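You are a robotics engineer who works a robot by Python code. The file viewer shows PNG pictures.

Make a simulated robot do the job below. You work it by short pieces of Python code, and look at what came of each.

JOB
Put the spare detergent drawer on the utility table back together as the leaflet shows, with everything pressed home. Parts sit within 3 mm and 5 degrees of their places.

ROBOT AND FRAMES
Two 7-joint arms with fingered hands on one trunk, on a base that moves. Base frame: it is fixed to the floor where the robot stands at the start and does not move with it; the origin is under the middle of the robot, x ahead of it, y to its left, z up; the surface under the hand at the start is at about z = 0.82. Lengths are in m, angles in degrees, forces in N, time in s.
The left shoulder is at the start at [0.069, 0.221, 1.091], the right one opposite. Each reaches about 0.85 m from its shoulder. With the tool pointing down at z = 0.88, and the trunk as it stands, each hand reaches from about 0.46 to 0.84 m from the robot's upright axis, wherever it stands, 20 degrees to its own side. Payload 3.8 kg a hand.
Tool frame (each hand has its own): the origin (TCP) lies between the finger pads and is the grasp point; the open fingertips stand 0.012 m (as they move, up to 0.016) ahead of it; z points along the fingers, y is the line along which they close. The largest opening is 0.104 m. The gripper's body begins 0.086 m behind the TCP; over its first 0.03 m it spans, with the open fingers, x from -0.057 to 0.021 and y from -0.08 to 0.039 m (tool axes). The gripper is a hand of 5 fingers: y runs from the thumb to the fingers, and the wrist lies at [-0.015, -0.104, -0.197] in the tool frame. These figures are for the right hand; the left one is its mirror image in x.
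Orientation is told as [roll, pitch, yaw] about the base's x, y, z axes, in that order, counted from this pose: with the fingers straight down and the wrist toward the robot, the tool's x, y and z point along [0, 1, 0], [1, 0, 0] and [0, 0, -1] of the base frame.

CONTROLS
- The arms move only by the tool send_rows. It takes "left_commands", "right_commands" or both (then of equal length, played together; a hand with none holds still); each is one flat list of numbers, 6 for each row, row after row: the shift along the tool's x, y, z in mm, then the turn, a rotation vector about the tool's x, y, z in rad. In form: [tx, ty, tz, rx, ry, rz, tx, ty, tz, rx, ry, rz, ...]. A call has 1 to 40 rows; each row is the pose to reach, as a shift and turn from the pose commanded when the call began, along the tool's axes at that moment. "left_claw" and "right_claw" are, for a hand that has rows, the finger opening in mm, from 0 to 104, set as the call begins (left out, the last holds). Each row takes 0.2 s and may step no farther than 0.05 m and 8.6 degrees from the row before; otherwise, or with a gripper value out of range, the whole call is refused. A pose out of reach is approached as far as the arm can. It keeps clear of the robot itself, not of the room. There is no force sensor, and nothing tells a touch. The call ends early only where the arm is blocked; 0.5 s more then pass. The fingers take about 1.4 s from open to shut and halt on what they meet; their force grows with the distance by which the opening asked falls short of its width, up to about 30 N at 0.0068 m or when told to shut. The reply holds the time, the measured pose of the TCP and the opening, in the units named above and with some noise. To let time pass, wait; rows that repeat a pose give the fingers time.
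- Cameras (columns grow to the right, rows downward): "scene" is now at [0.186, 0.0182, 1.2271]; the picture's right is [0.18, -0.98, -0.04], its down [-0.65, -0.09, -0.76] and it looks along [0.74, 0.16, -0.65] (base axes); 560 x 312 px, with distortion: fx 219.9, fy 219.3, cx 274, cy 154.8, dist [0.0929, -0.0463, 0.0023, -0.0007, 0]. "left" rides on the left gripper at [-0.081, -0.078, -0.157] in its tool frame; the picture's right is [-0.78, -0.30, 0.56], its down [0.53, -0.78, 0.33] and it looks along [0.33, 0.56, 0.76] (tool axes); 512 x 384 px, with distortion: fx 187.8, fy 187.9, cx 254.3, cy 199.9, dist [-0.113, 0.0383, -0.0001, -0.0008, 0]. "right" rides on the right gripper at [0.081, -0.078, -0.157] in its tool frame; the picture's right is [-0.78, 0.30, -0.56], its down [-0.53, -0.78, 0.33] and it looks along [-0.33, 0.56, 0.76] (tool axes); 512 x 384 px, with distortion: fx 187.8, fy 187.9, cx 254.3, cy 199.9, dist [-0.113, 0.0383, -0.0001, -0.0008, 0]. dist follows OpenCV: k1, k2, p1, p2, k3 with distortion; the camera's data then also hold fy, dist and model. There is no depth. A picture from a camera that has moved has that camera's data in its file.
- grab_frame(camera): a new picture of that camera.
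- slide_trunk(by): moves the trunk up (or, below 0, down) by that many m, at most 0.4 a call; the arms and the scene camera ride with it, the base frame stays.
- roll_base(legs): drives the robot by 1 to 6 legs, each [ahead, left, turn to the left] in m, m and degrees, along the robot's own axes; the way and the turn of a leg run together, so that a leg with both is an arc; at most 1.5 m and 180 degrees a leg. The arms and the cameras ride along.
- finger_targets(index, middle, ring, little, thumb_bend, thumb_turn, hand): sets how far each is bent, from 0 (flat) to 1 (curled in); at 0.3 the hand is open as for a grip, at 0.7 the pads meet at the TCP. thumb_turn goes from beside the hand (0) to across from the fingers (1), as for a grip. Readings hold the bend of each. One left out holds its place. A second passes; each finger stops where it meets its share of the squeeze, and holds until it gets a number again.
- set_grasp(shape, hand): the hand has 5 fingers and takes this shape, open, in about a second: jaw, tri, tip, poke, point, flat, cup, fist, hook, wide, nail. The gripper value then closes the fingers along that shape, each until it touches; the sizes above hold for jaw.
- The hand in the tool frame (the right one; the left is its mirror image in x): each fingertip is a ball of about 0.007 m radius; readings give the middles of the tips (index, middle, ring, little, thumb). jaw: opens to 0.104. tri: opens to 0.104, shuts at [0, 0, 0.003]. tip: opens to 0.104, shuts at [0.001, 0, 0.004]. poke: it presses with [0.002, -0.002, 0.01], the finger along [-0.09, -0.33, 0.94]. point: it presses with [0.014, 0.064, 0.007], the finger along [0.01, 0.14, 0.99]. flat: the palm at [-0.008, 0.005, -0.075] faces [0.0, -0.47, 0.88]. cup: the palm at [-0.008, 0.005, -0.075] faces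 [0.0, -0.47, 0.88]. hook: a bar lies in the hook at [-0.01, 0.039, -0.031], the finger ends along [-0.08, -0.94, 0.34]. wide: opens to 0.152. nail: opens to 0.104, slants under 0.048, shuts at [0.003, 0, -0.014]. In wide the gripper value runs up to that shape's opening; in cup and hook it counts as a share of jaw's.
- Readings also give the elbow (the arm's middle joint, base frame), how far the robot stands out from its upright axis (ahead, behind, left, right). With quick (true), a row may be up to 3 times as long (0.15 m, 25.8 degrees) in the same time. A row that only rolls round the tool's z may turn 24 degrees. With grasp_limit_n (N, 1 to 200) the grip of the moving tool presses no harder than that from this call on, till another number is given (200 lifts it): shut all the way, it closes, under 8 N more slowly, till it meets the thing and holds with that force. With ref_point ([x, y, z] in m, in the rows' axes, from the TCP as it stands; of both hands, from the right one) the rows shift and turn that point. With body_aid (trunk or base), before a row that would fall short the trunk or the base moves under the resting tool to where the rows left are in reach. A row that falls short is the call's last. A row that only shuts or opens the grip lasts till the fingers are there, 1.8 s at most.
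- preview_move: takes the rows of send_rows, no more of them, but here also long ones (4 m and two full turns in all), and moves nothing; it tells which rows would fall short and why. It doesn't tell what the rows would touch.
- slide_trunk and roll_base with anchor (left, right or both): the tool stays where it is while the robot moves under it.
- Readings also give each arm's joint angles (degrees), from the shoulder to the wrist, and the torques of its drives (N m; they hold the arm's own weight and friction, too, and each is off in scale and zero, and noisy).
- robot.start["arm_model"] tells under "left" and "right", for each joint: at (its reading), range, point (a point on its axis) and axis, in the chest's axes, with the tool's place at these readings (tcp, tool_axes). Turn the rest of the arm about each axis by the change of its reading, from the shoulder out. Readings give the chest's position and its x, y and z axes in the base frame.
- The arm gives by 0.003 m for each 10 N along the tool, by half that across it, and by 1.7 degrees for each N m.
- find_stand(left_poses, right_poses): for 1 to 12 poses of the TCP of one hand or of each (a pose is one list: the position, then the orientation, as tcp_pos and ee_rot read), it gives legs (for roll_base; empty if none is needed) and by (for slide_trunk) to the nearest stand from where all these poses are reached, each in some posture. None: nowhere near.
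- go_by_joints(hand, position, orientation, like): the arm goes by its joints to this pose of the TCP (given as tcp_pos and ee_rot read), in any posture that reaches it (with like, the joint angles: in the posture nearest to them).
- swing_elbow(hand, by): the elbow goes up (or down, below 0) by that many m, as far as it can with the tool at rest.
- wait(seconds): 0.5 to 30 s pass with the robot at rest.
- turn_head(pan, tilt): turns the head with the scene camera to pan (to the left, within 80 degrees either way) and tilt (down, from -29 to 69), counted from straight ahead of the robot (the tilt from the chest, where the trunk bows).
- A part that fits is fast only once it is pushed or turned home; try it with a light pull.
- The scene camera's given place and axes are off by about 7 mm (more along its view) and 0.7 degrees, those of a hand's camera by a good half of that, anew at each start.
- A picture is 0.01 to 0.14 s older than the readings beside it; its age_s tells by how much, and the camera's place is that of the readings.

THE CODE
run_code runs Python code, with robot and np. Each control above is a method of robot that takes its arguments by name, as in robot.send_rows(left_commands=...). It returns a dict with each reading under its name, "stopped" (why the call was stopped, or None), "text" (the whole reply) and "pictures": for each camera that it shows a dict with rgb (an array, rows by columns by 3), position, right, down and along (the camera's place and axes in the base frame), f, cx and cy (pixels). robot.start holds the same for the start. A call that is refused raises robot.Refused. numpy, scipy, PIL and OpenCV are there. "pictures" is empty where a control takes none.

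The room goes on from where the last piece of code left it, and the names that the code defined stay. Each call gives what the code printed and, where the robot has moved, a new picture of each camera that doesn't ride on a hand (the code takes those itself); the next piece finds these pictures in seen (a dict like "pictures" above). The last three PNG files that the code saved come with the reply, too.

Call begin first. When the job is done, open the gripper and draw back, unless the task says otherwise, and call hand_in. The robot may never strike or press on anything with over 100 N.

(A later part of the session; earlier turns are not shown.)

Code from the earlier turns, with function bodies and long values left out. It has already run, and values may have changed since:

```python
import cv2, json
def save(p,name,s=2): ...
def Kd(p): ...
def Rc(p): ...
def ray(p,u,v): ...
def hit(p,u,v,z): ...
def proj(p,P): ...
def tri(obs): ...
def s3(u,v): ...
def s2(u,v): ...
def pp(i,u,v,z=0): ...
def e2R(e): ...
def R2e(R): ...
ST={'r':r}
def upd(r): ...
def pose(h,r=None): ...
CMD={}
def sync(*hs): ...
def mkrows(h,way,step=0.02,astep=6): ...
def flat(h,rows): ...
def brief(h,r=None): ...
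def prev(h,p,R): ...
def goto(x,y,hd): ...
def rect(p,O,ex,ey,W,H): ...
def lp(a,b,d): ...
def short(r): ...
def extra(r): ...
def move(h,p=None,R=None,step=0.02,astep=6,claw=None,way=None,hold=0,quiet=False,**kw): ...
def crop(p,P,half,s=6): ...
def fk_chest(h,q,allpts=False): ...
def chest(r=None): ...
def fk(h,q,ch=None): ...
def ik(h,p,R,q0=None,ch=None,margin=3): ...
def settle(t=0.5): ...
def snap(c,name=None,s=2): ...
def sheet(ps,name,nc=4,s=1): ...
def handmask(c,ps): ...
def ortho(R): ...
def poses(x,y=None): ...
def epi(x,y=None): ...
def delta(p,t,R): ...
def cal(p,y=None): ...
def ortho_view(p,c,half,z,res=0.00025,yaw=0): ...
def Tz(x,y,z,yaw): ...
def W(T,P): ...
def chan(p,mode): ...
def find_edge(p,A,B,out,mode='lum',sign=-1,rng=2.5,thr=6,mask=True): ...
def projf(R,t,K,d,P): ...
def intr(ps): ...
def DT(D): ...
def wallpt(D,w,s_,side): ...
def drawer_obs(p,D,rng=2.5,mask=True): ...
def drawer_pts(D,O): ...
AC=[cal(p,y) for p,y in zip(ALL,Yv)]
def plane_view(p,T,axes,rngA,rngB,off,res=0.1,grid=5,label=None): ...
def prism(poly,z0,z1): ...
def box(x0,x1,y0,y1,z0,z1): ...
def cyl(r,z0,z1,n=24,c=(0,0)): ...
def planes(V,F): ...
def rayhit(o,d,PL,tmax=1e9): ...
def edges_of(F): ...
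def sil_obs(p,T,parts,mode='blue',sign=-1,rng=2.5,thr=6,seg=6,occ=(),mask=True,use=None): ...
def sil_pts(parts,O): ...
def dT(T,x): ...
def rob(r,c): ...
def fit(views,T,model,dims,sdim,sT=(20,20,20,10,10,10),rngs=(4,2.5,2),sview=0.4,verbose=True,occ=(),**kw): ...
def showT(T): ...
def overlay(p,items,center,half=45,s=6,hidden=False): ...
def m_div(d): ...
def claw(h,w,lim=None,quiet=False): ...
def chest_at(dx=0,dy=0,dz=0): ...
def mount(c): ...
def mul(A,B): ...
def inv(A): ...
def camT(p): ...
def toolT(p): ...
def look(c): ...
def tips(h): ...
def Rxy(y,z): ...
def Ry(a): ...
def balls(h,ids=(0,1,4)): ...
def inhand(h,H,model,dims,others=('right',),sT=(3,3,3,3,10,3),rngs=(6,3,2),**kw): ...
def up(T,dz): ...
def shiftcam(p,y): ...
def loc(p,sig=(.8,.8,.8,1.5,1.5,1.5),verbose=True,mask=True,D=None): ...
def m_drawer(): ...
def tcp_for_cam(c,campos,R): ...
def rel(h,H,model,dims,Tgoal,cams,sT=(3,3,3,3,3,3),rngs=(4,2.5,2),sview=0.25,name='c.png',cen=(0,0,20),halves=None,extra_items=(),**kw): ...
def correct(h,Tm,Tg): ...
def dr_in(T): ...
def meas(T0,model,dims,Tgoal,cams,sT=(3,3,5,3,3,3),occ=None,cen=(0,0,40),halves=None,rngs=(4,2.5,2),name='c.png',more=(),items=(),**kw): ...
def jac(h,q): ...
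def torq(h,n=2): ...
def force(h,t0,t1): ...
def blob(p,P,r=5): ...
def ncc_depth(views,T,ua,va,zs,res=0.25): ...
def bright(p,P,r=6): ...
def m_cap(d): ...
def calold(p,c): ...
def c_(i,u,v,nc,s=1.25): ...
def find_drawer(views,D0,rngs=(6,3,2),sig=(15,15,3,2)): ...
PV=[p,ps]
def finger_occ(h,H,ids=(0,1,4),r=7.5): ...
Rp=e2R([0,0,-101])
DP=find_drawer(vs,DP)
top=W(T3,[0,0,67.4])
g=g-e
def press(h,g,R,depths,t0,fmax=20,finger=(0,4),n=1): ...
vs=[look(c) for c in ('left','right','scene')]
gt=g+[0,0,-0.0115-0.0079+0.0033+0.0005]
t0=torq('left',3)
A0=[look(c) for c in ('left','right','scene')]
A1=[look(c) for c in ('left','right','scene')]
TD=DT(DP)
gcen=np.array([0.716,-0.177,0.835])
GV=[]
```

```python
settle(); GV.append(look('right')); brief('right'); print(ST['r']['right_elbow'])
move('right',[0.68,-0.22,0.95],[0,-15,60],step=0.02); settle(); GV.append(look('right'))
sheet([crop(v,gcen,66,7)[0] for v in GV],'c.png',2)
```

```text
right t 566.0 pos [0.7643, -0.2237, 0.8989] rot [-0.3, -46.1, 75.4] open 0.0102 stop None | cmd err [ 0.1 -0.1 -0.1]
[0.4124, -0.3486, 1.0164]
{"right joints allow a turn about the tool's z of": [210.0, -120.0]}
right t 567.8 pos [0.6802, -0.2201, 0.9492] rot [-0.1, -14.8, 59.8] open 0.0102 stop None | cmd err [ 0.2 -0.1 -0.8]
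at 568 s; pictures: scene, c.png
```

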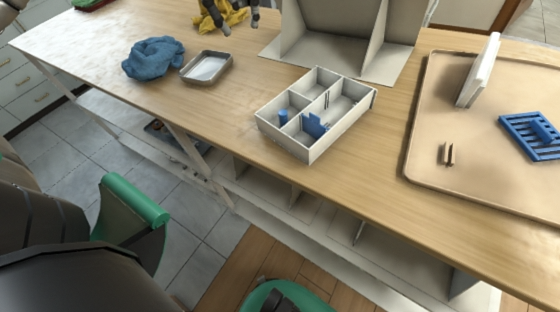

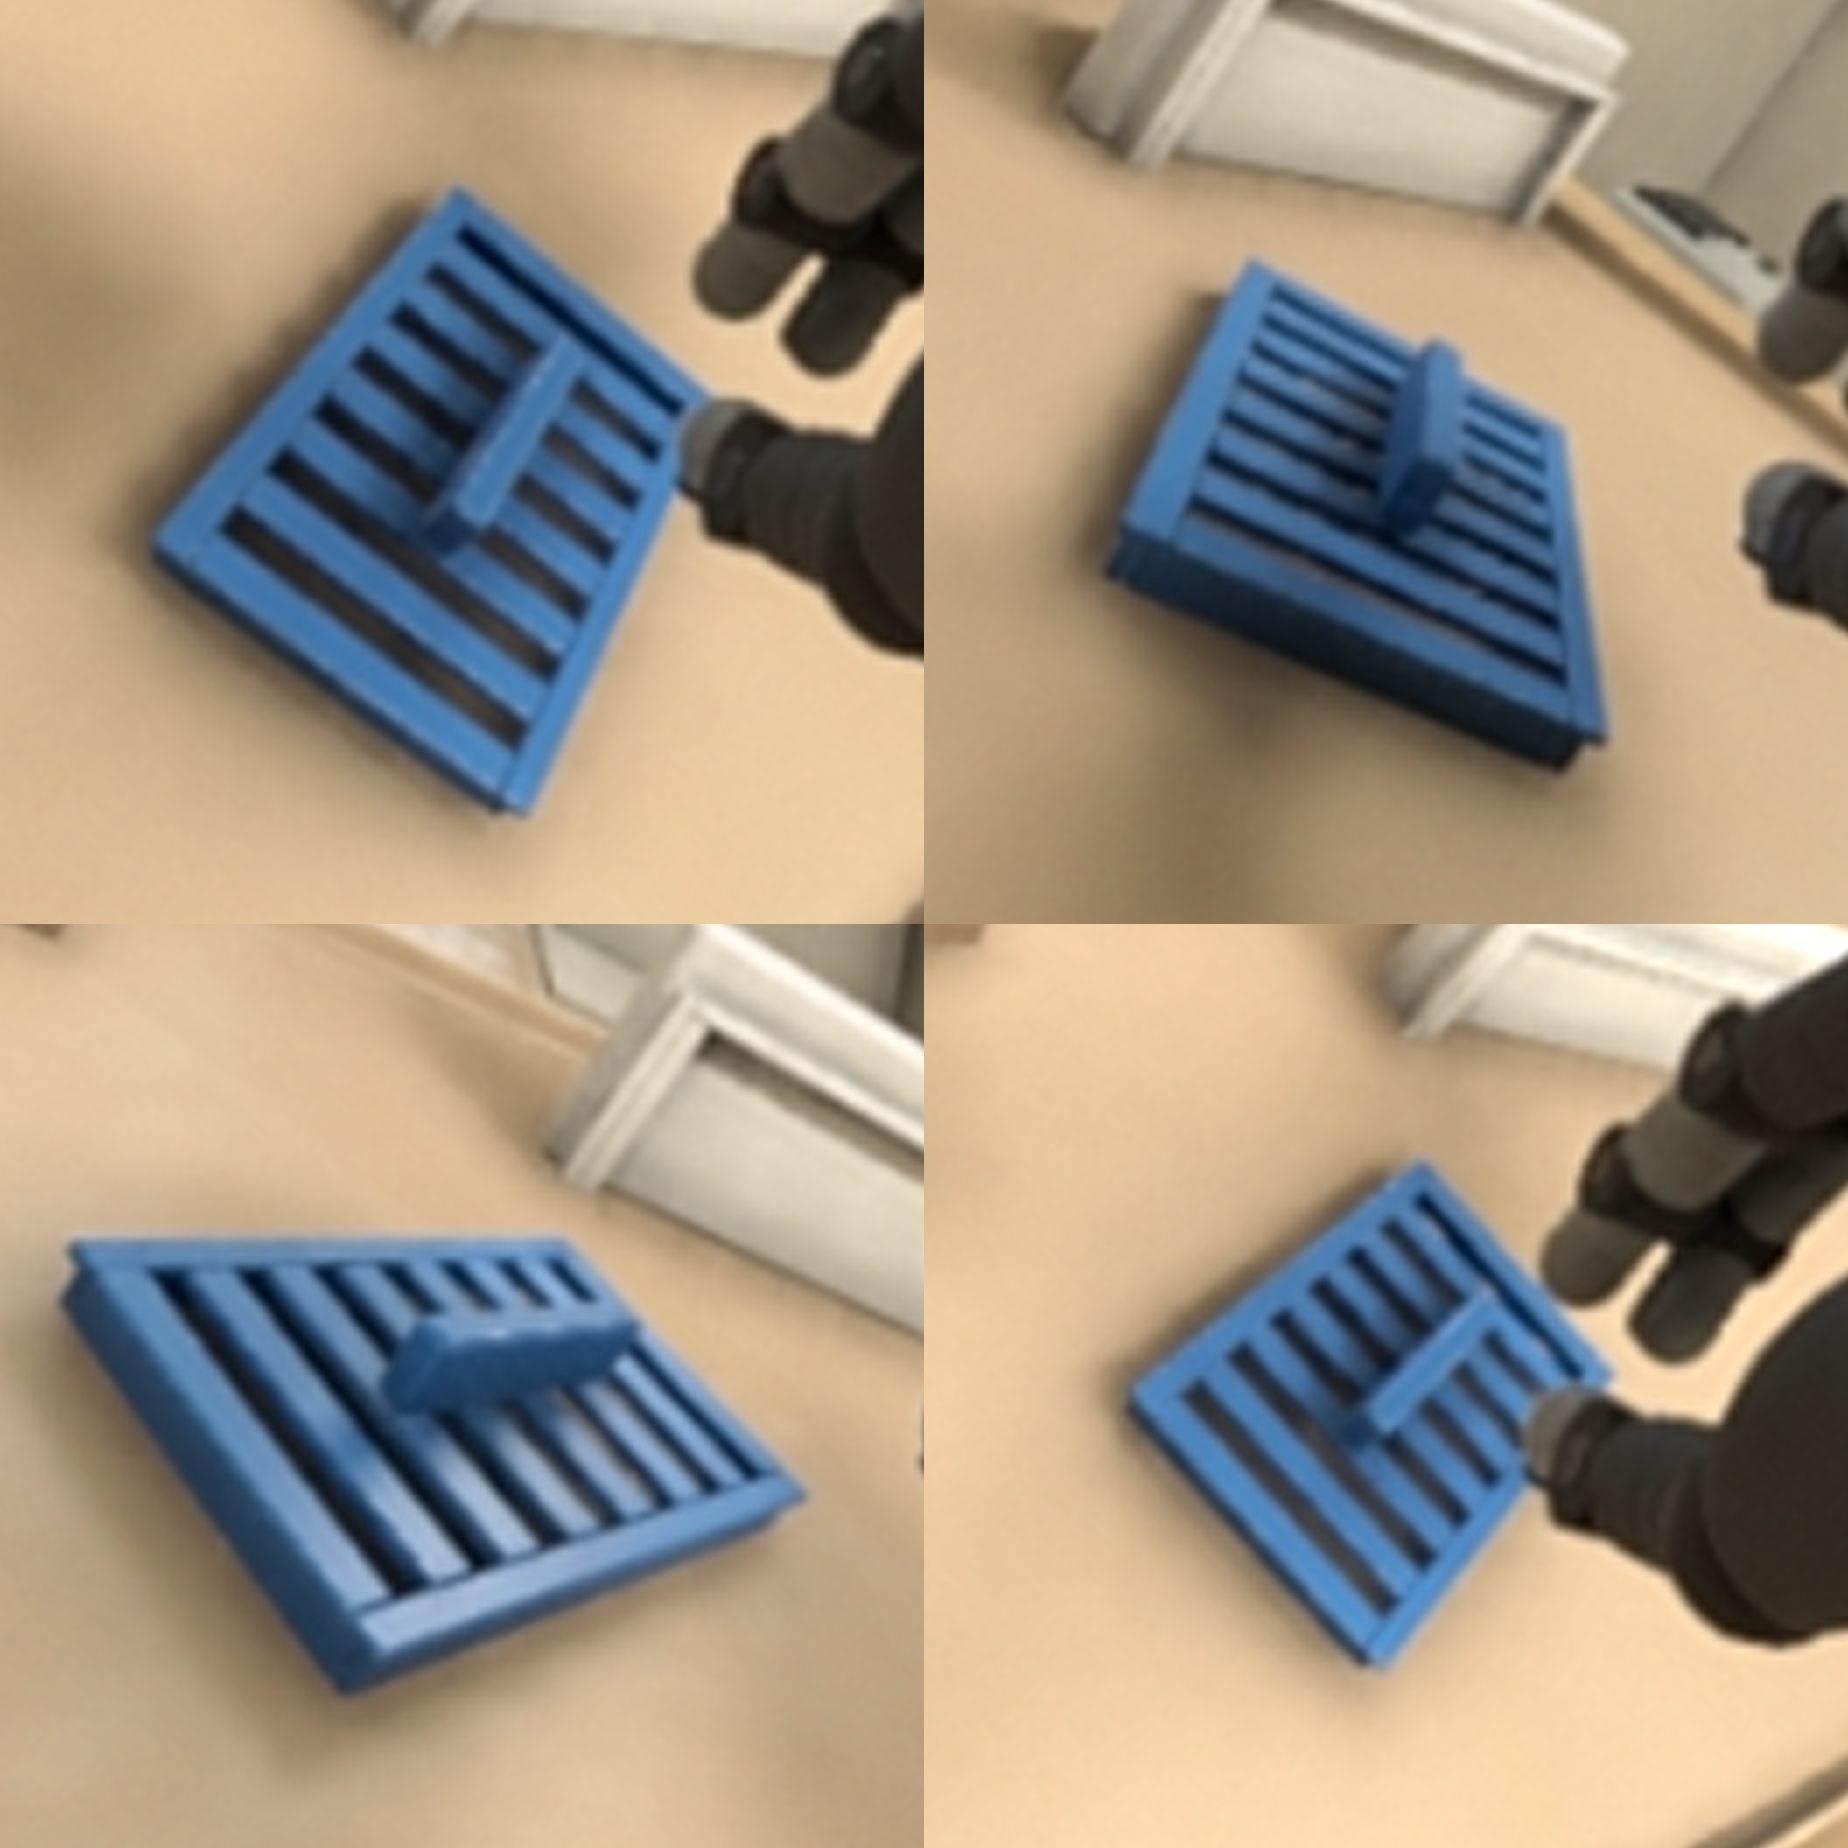

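```python
# grid frame: origin at the middle of the plate's underside, x along its length
def m_grid(d): return [box(-d[0]/2,d[0]/2,-d[1]/2,d[1]/2,0,d[2]),box(-d[3]/2,d[3]/2,-d[4]/2,d[4]/2,-d[5],0),box(-24,24,-4,4,d[2],d[2]+d[6])]
Tg=Tz(0.7205,-0.1775,0.833,37)
gv=GV+[AC[i] for i in (4,7,8,9,10,11,12,15,19,20,22)]+PV[:2]
Tg,dg=fit(gv,Tg,m_grid,[110,80,3,104,74,8,16],[3,3,1,3,3,2,3],sT=(10,10,2,.2,.2,5),rngs=(6,3,2),seg=10,mask=False); print(showT(Tg))
sheet([overlay(v,[(Tg,m_grid(dg),(255,0,0))],gcen,66,5) for v in gv[:3]+gv[5:8]],'c.png',3)
sheet([plane_view(v,Tg,(0,1),(-62,62),(-45,45),zz,0.2,5,zz) for zz in (dg[2],dg[2]+dg[6]) for v in (gv[0],gv[3],gv[7])],'c2.png',3)
```

```text
n [36, 35, 36, 31, 33, 33, 29, 33, 34, 34, 39, 34, 34, 33, 33, 10, 33] med 0.09 d [ 1.13  0.88  0.03  0.23 -0.06  0.73] sd [0.13 0.14 0.43 0.11 0.09 0.06] dims [107.39  77.38   2.39 100.38  71.93   8.62  14.86]
(array([ 720.9, -176.1,  833. ]), array([ 0.23, -0.06, 37.73]))
at 568 s; pictures: c.png, c2.png
```

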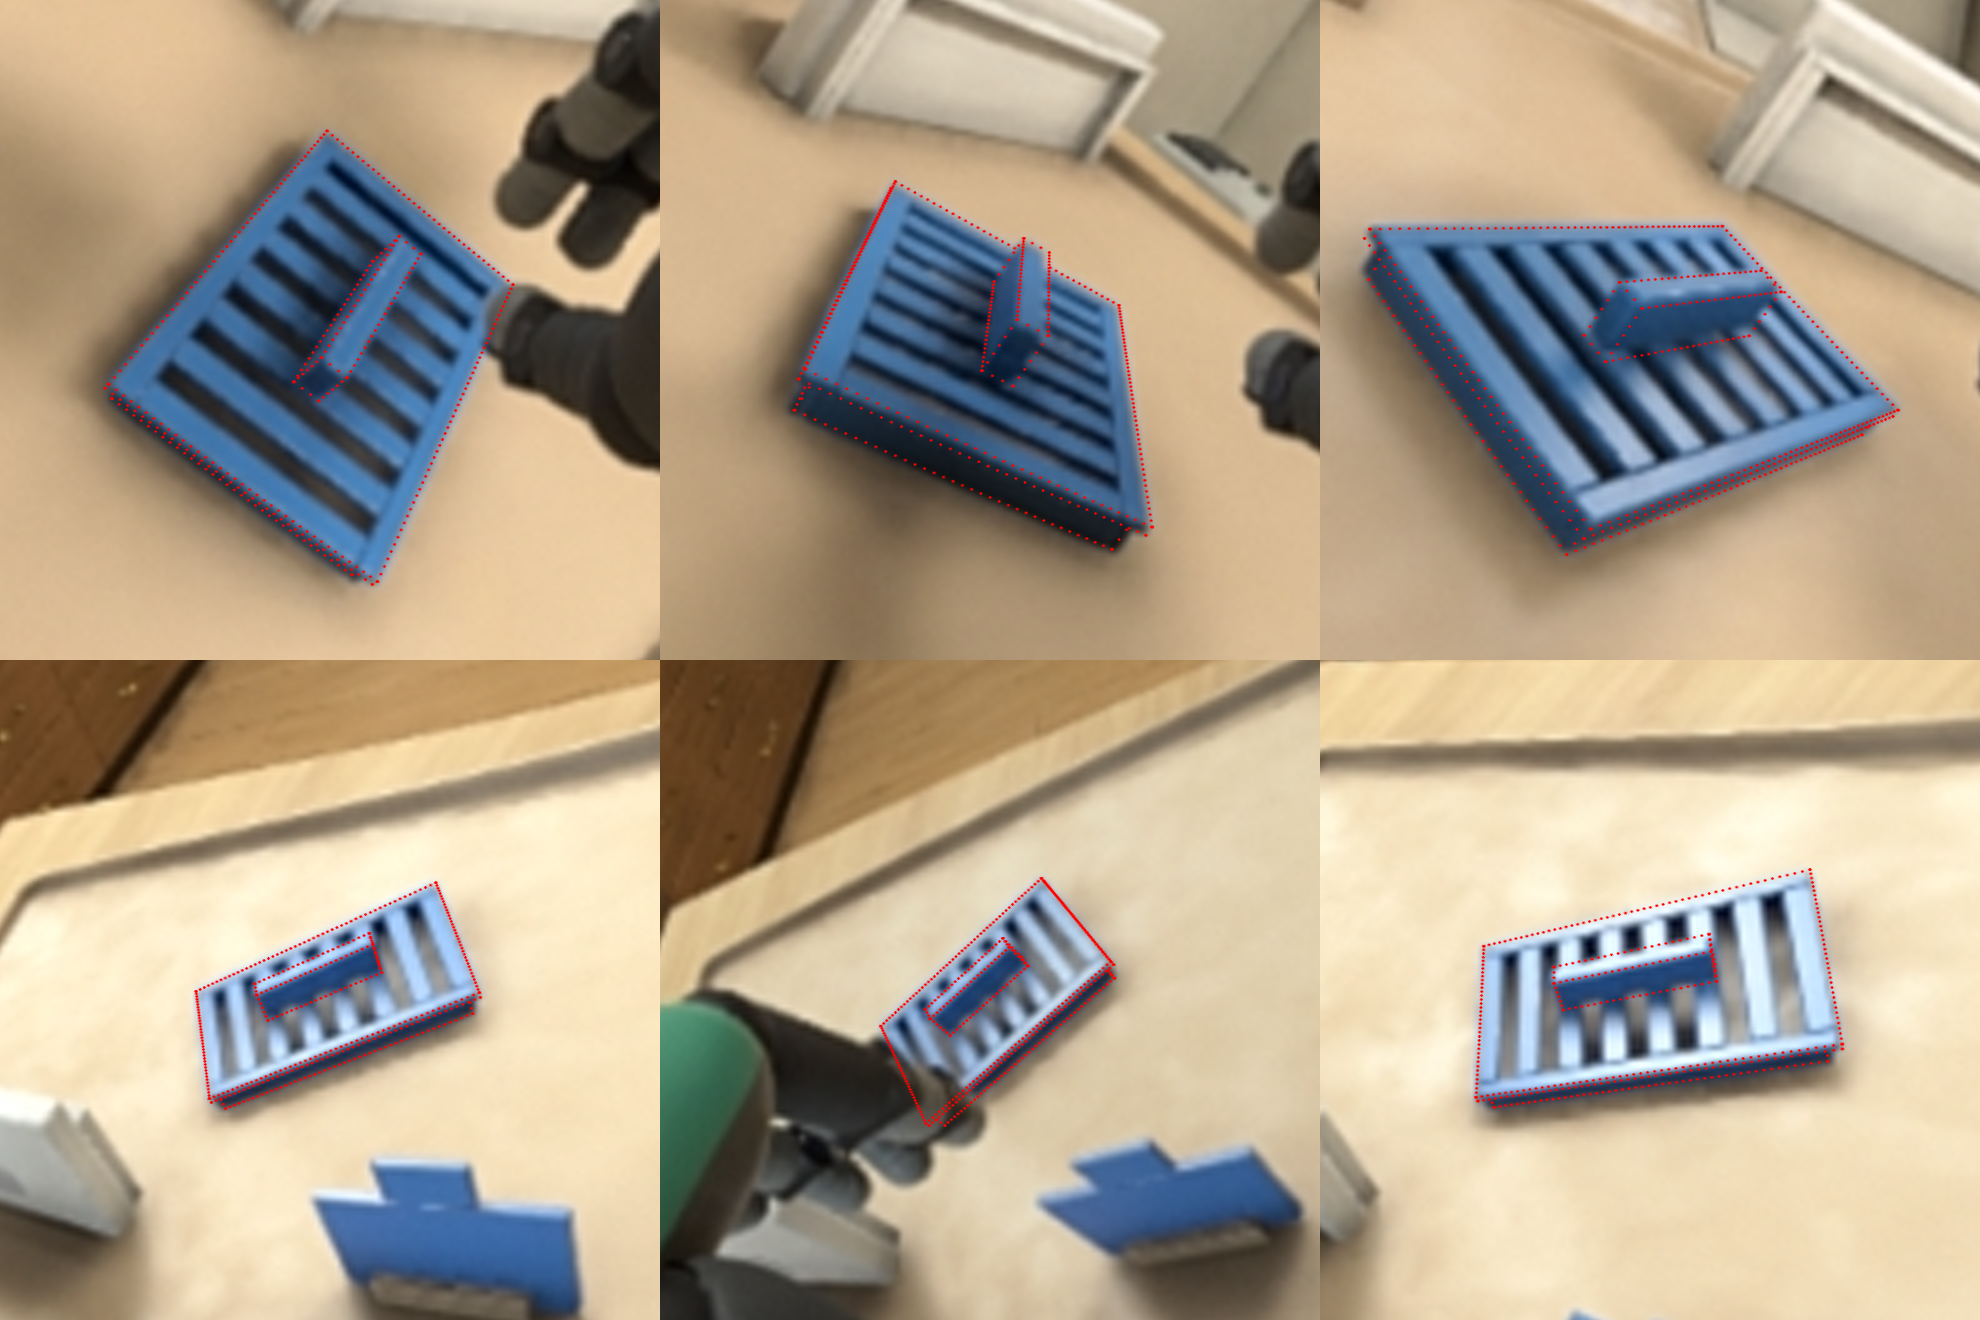

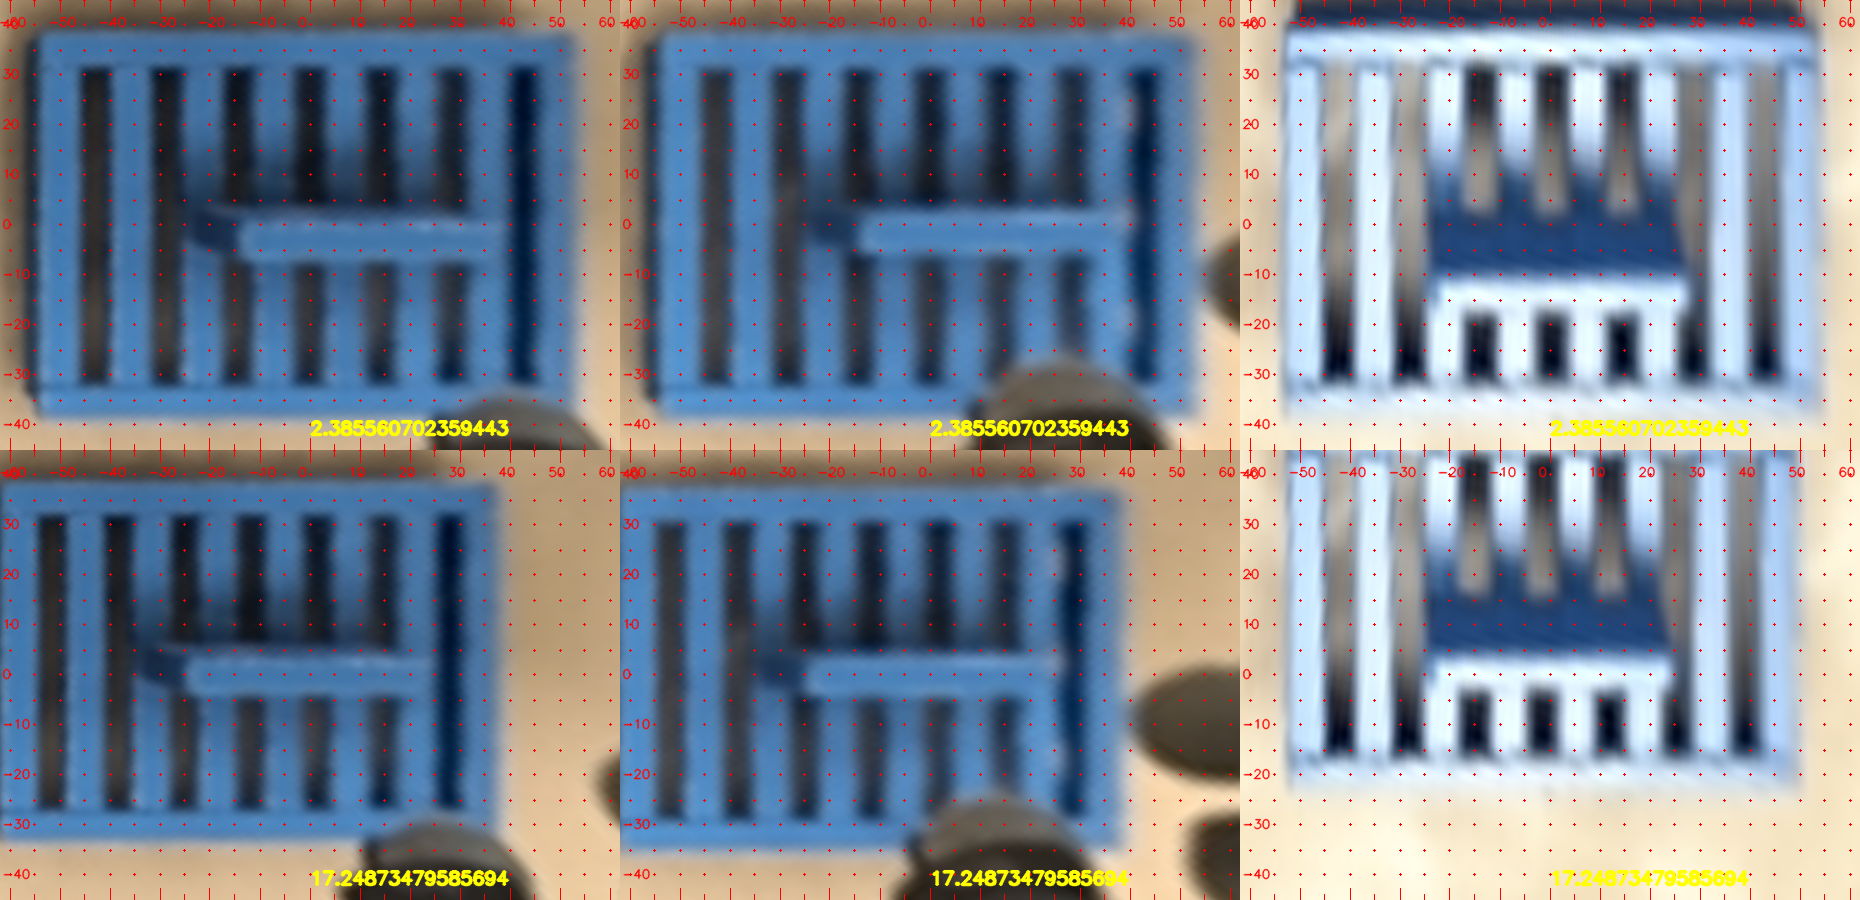

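```python
move('right',[0.66,-0.36,0.93],[0,-45,55],step=0.025); print(ST['r']['right_elbow'])
upd(robot.set_grasp(shape='tri',hand='left')); claw('left',26)
upd(robot.turn_head(pan=-5,tilt=40))
Rgg=e2R([0,0,37.73-90]); gg=W(Tg,[0,0,dg[2]+10.2+3.5])+Rgg@np.array([0,0.0005,0])
print(gg,prev('left',gg+[0,0,0.05],Rgg)[:100])
move('left',way=[([0.62,0.1,1.0],Rgg),(gg+[0,0,0.10],Rgg),(gg+[0,0,0.025],Rgg)],step=0.025); settle(); print(ST['r']['left_elbow'],ST['r']['left_joint angles'])
p=look('left'); pr=look('right'); ps=look('scene')
T2,_=fit([p],Tg,m_grid,dg,[.01]*7,sT=(3,3,1,.1,.1,.5),rngs=(3,2),seg=8,mask=False); e=mul(inv(T2),toolT(p)); print(showT(e), showT(mul(inv(Tg),(gg+[0,0,0.025],Rgg))))
sheet([overlay(v,[(Tg,m_grid(dg),(255,0,0))],gg,h_,int(330/h_)) for v,h_ in zip((p,pr,ps),(82,55,33))][1:]+[cv2.resize(overlay(p,[(Tg,m_grid(dg),(255,0,0))],gg,82,4),(660,660))],'c.png',3)
```

```text
{"right joints allow a turn about the tool's z of": [40.0, -110.0]}
right t 570.1 pos [0.6609, -0.3597, 0.9298] rot [-0.2, -45.0, 55.2] open 0.0102 stop None | cmd err [ 0.9  0.3 -0.2]
[0.2225, -0.5106, 1.0138]
tri 26 0.0249 [0.6, 0.6, 0.95, 0.96, 0.61, 1.0] [[-9.0, 20.0, 3.7], [9.1, 21.4, 3.2], [24.3, -6.4, -55.2], [35.4, -8.3, -61.9], [0.2, -22.2, 3.0]]
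[ 0.7212 -0.1766  0.8491] every row is in reach
left fingertips at the last pose, as now bent (base frame): [[0.725, -0.199, 0
{"left joints allow a turn about the tool's z of": [20.0, -60.0]}
left t 580.9 pos [0.7193, -0.1776, 0.8718] rot [-0.1, 0.0, -52.4] open 0.0249 stop None | cmd err [-1.9 -1.  -2.3]
[0.4363, 0.149, 1.093] [101.2, -5.0, -95.9, 45.9, 95.3, -48.5, -2.4]
n [37] med 0.07 d [ 0.04 -0.32 -0.98 -0.    0.03 -0.05] sd [0.42 0.42 0.47 0.1  0.1  0.13] dims [107.39  77.38   2.39 100.38  71.93   8.62  14.86]
(array([-2.2,  0.1, 40. ]), array([179.79,   0.06,  -0.08])) (array([ 0. , -0.4, 41.1]), array([179.77,   0.06,  -0.  ]))
at 581 s; pictures: scene, c.png
```

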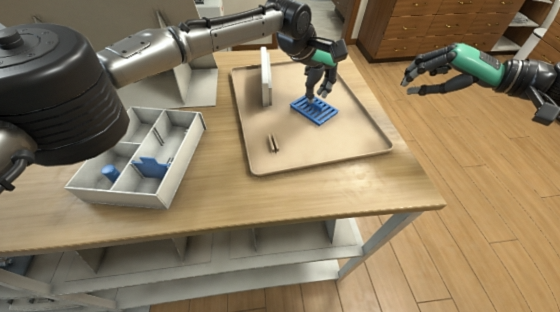

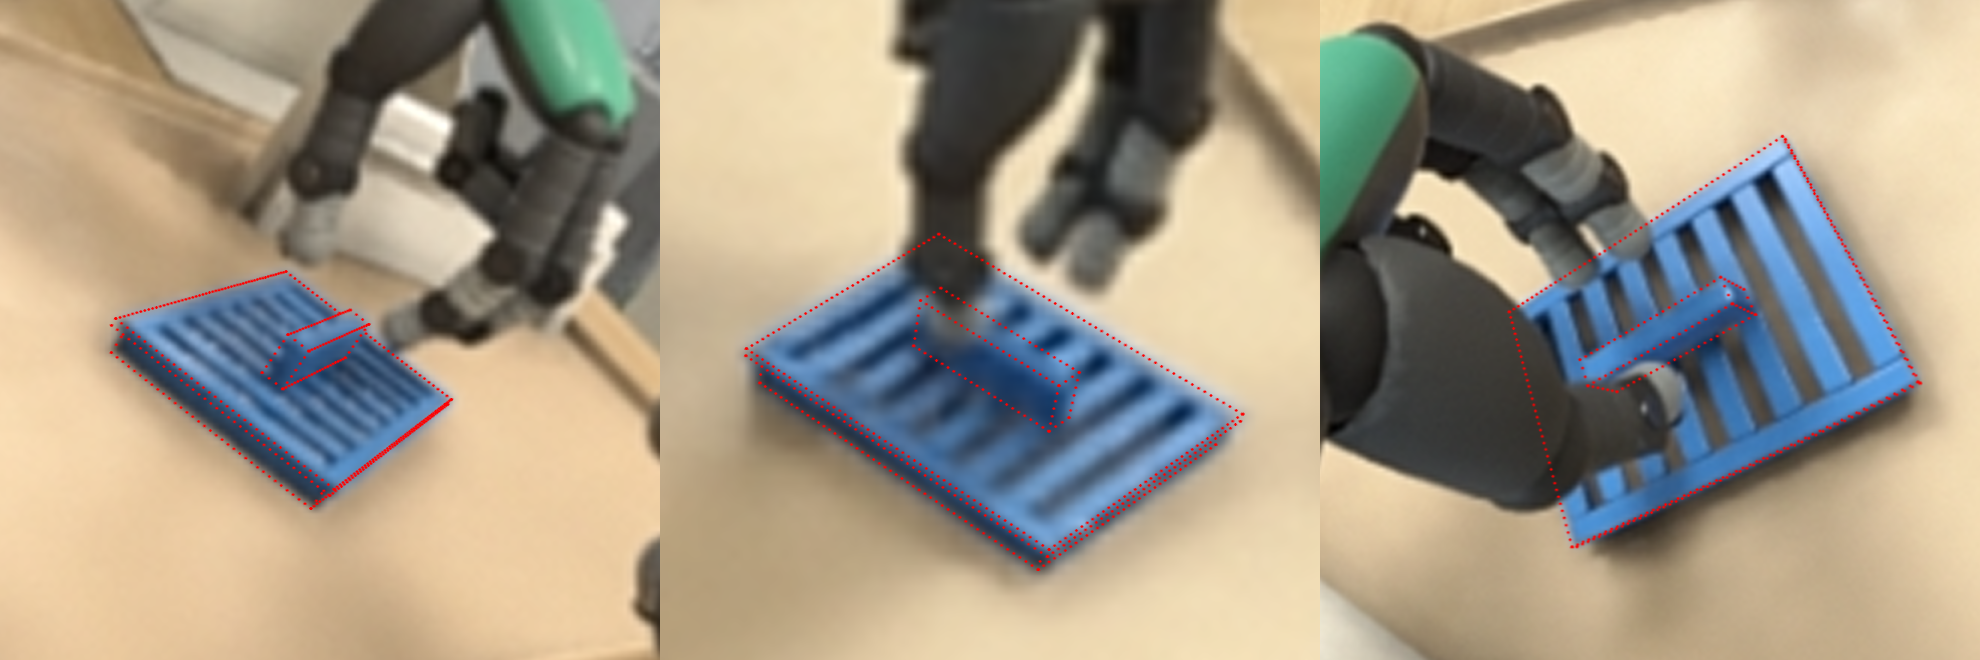

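```python
gg2=gg+Tg[1]@np.array([0.0022,-0.0005,0.0014])
move('left',gg2,Rgg,step=0.005,claw=18); settle()
claw('left',0,lim=6); settle(1)
p=look('left'); pr=look('right')
T2,_=fit([p,pr],Tg,m_grid,dg,[.01]*7,sT=(3,3,2,3,3,3),rngs=(3,2),seg=8,mask=False); Hg=mul(inv(toolT(p)),T2); print(showT(Hg))
move('left',gg2+[0,0,0.003],Rgg,step=0.001); settle(2); print(ST['r']['left_opening'],ST['r']['left_fingertips'])
Hg,T2,vs=inhand('left',Hg,m_grid,dg,sT=(3,3,3,6,6,3),seg=8); print(showT(Hg))
sheet([overlay(v,[(T2,m_grid(dg),(255,0,0))],gg,h_,int(450/h_)) for v,h_ in zip(vs,(90,50))],'c.png',2)
```

```text
{"left joints allow a turn about the tool's z of": [10.0, -60.0]}
left t 583.2 pos [0.7223, -0.1757, 0.8487] rot [-0.1, 0.0, -52.4] open 0.0181 stop None | cmd err [-1.  -0.1 -1.8]
tri 0 0.0047 [0.69, 0.69, 0.99, 1.0, 0.67, 1.0] [[-8.9, 8.2, 4.5], [8.7, 8.3, 3.9], [25.8, -6.9, -61.5], [35.6, -8.2, -67.3], [0.6, -10.3, 2.9]]
n [35, 39] med 0.08 d [ 0.87 -0.21 -0.18  0.24  0.5   0.38] sd [0.38 0.3  0.35 0.26 0.21 0.12] dims [107.39  77.38   2.39 100.38  71.93   8.62  14.86]
(array([-0.5, -1.4, 15.9]), array([-179.53,   -0.39,   -0.56]))
{"left joints allow a turn about the tool's z of": [20.0, -60.0]}
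left t 587.1 pos [0.7219, -0.1772, 0.8527] rot [-0.1, 0.0, -52.4] open 0.0055 stop None | cmd err [-1.4 -1.6 -0.8]
0.0055 [[-0.0085, 0.0094, 0.0043], [0.0087, 0.0083, 0.0039], [0.0252, -0.0041, -0.0659], [0.037, -0.0041, -0.0706], [0.0006, -0.0103, 0.0029]]
n [35, 38] med 0.08 d [ 0.04 -0.06 -0.12 -0.27 -0.1   0.03] sd [0.38 0.3  0.35 0.25 0.2  0.12] dims [107.39  77.38   2.39 100.38  71.93   8.62  14.86]
(array([-0.5, -1.3, 16. ]), array([-179.8 ,   -0.28,   -0.59]))
at 589 s; pictures: scene, c.png
```

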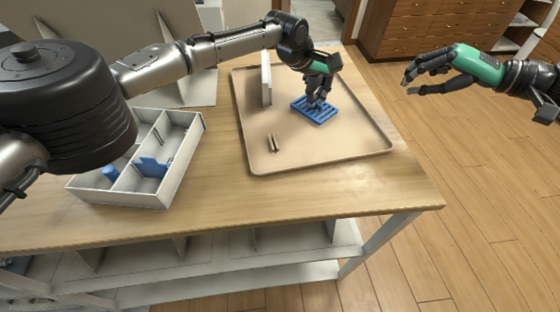

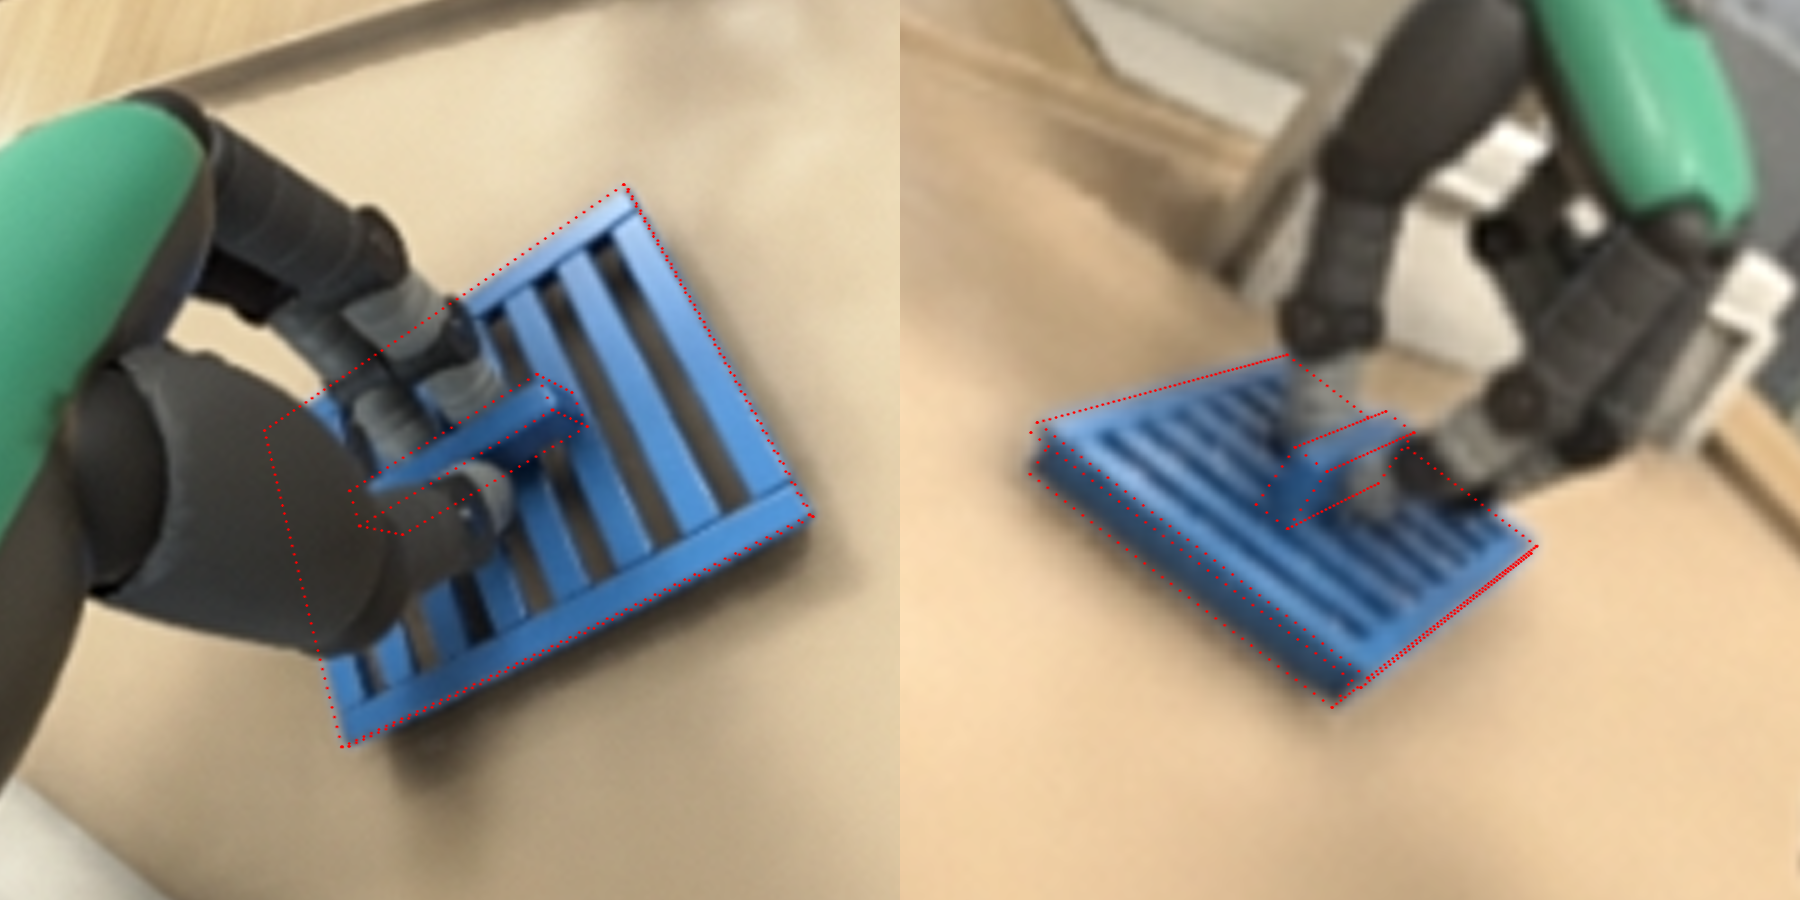

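```python
move('left',gg2+[0,0,0.018],Rgg,step=0.004); settle(2)
Hg2,T2,vs=inhand('left',Hg,m_grid,dg,sT=(3,3,3,6,6,3),seg=8); print(showT(Hg2),ST['r']['left_opening'])
assert np.linalg.norm(Hg2[0]-Hg[0])<0.002
print(vs[1]['position'])
move('left',way=[(gg2+[-0.03,0,0.05],Rgg),([0.66,-0.19,1.0],Rgg)],step=0.008); settle()
Hg,T2,vs=inhand('left',Hg,m_grid,dg,others=('right','scene'),sT=(3,3,3,6,6,3),seg=8); print(showT(Hg),ST['r']['left_opening'])
print(T2[1].T@(vs[1]['position']-T2[0])*1000)
gv2=list(vs)
sheet([overlay(vs[1],[],T2[0],60,8),overlay(vs[1],[(T2,m_grid(dg),(255,0,0))],T2[0],60,8)],'c.png',2)
```

```text
{"left joints allow a turn about the tool's z of": [20.0, -60.0]}
left t 590.3 pos [0.7225, -0.1756, 0.866] rot [0.0, 0.0, -52.4] open 0.0042 stop None | cmd err [-0.8  0.  -2.5]
n [35, 36] med 0.09 d [ 0.02 -0.01 -0.51  0.53  1.29 -1.5 ] sd [0.39 0.31 0.35 0.26 0.2  0.13] dims [107.39  77.38   2.39 100.38  71.93   8.62  14.86]
(array([-0.4, -1.3, 16.5]), array([-179.3 ,   -1.59,    0.89])) 0.0042
[ 0.5002 -0.4503  0.9891]
{"left joints allow a turn about the tool's z of": [40.0, -70.0]}
left t 596.6 pos [0.6605, -0.1919, 1.0] rot [0.0, 0.0, -52.4] open 0.0047 stop None | cmd err [ 0.5 -1.9  0. ]
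n [35, 38, 41] med 0.08 d [-0.84  0.02 -0.32  0.59  0.3   0.33] sd [0.32 0.32 0.28 0.13 0.11 0.12] dims [107.39  77.38   2.39 100.38  71.93   8.62  14.86]
(array([-1.3, -1.4, 16.3]), array([-179.21,   -0.57,   -0.92])) 0.0047
[-283.8107 -105.4701    4.225 ]
at 597 s; pictures: scene, c.png
```

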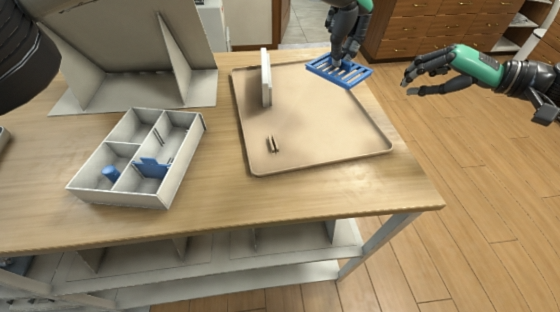

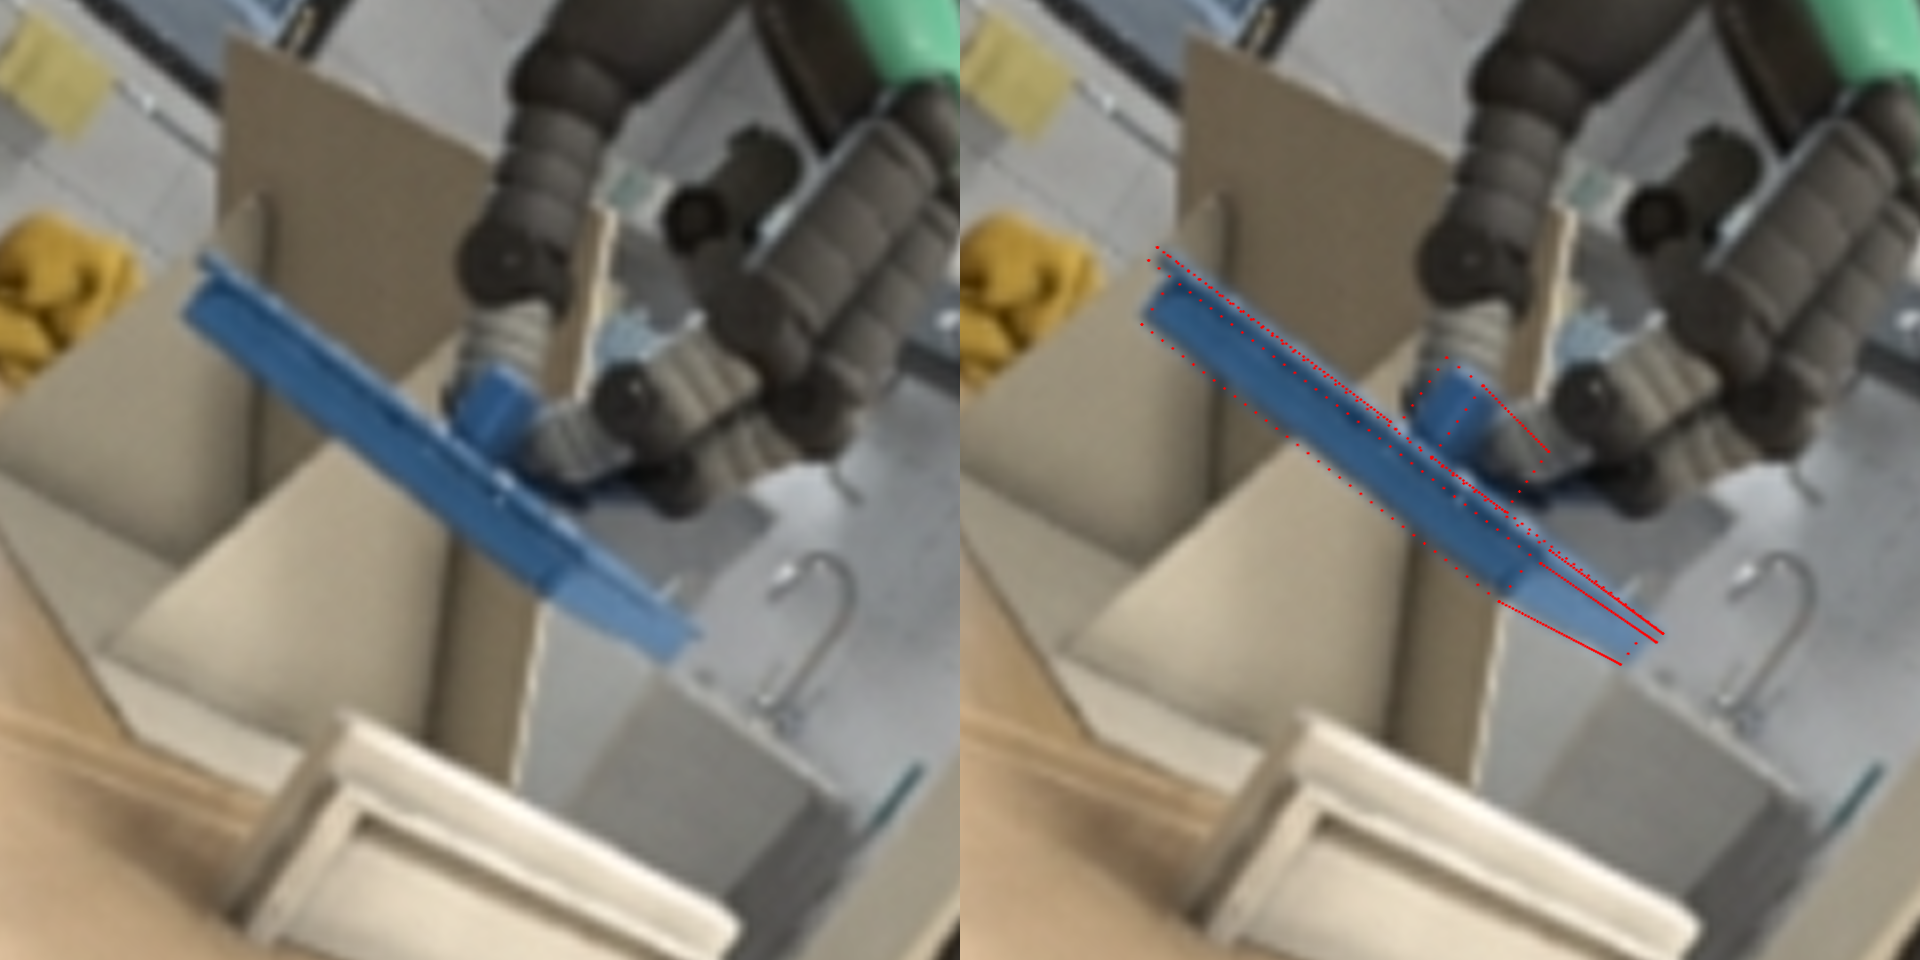

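```python
TgS=(W(TD,[-54.4,39.3,0]),TD[1])
G=mul(up(TgS,0.0086+0.012),inv(Hg)); print(G[0],R2e(G[1]))
move('left',way=[([0.60,0.02,0.97],e2R([0,0,-75])),(G[0]+[0,0,0.04],G[1])],step=0.015,astep=4); move('left',*G,step=0.008)
upd(robot.turn_head(pan=35,tilt=45))
Ro=e2R([0,-42,79]); po=tcp_for_cam('right',W(TD,[-60,-225,125]),Ro); print(po,prev('right',po,Ro)[:100])
move('right',way=[([0.62,-0.15,0.98],Ro),(po,Ro)],step=0.02); settle(); print(ST['r']['right_elbow'],ST['r']['left_elbow'])
T2,vs=rel('left',Hg,m_grid,dg,TgS,['left','right','scene'],seg=8,cen=(0,0,0),halves=[90,56,45])
```

```text
[0.537  0.258  0.9118] [   0.5861   -0.7803 -101.7535]
{"left joints allow a turn about the tool's z of": [110.0, -230.0]}
left t 604.1 pos [0.5364, 0.2584, 0.9495] rot [0.3, -1.0, -101.8] open 0.0056 stop None | cmd err [-0.6  0.4 -2.3]
{"left joints allow a turn about the tool's z of": [110.0, -220.0]}
left t 605.3 pos [0.5372, 0.2562, 0.9117] rot [0.7, -0.7, -101.9] open 0.0056 stop None | cmd err [ 0.2 -1.8 -0.1]
[0.5907 0.1457 0.9329] every row is in reach
right fingertips at the last pose, as now bent (base frame): [[0.584, 0.158, 0
{"right joints allow a turn about the tool's z of": [0.0, -150.0]}
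right t 612.7 pos [0.5912, 0.1452, 0.9324] rot [0.0, -42.1, 79.2] open 0.0102 stop None | cmd err [ 0.5 -0.5 -0.5]
[0.3864, -0.3317, 0.9484] [0.2646, 0.4733, 1.0795]
loc left 25 in 21 med 0.06 [ 0.9 -0.1 -1.  -0.1  0.9  0.5]
loc right 32 in 28 med 0.07 [-0.2 -0.3 -0.3 -1.3 -0.3  0.8]
loc scene 49 in 44 med 0.07 [ 0.  -0.7  0.4  0.5  0.1  1.2]
n [33, 42, 36] med 0.12 d [ 0.56  1.41 -0.02  2.7  -0.18 -0.12] sd [0.18 0.21 0.21 0.19 0.16 0.12] dims [107.39  77.38   2.39 100.38  71.93   8.62  14.86]
part in goal frame (array([ 0.5,  1. , 20.4]), array([ 2.9, -0.3, -0.3]))
at 613 s; pictures: scene, c.png
```

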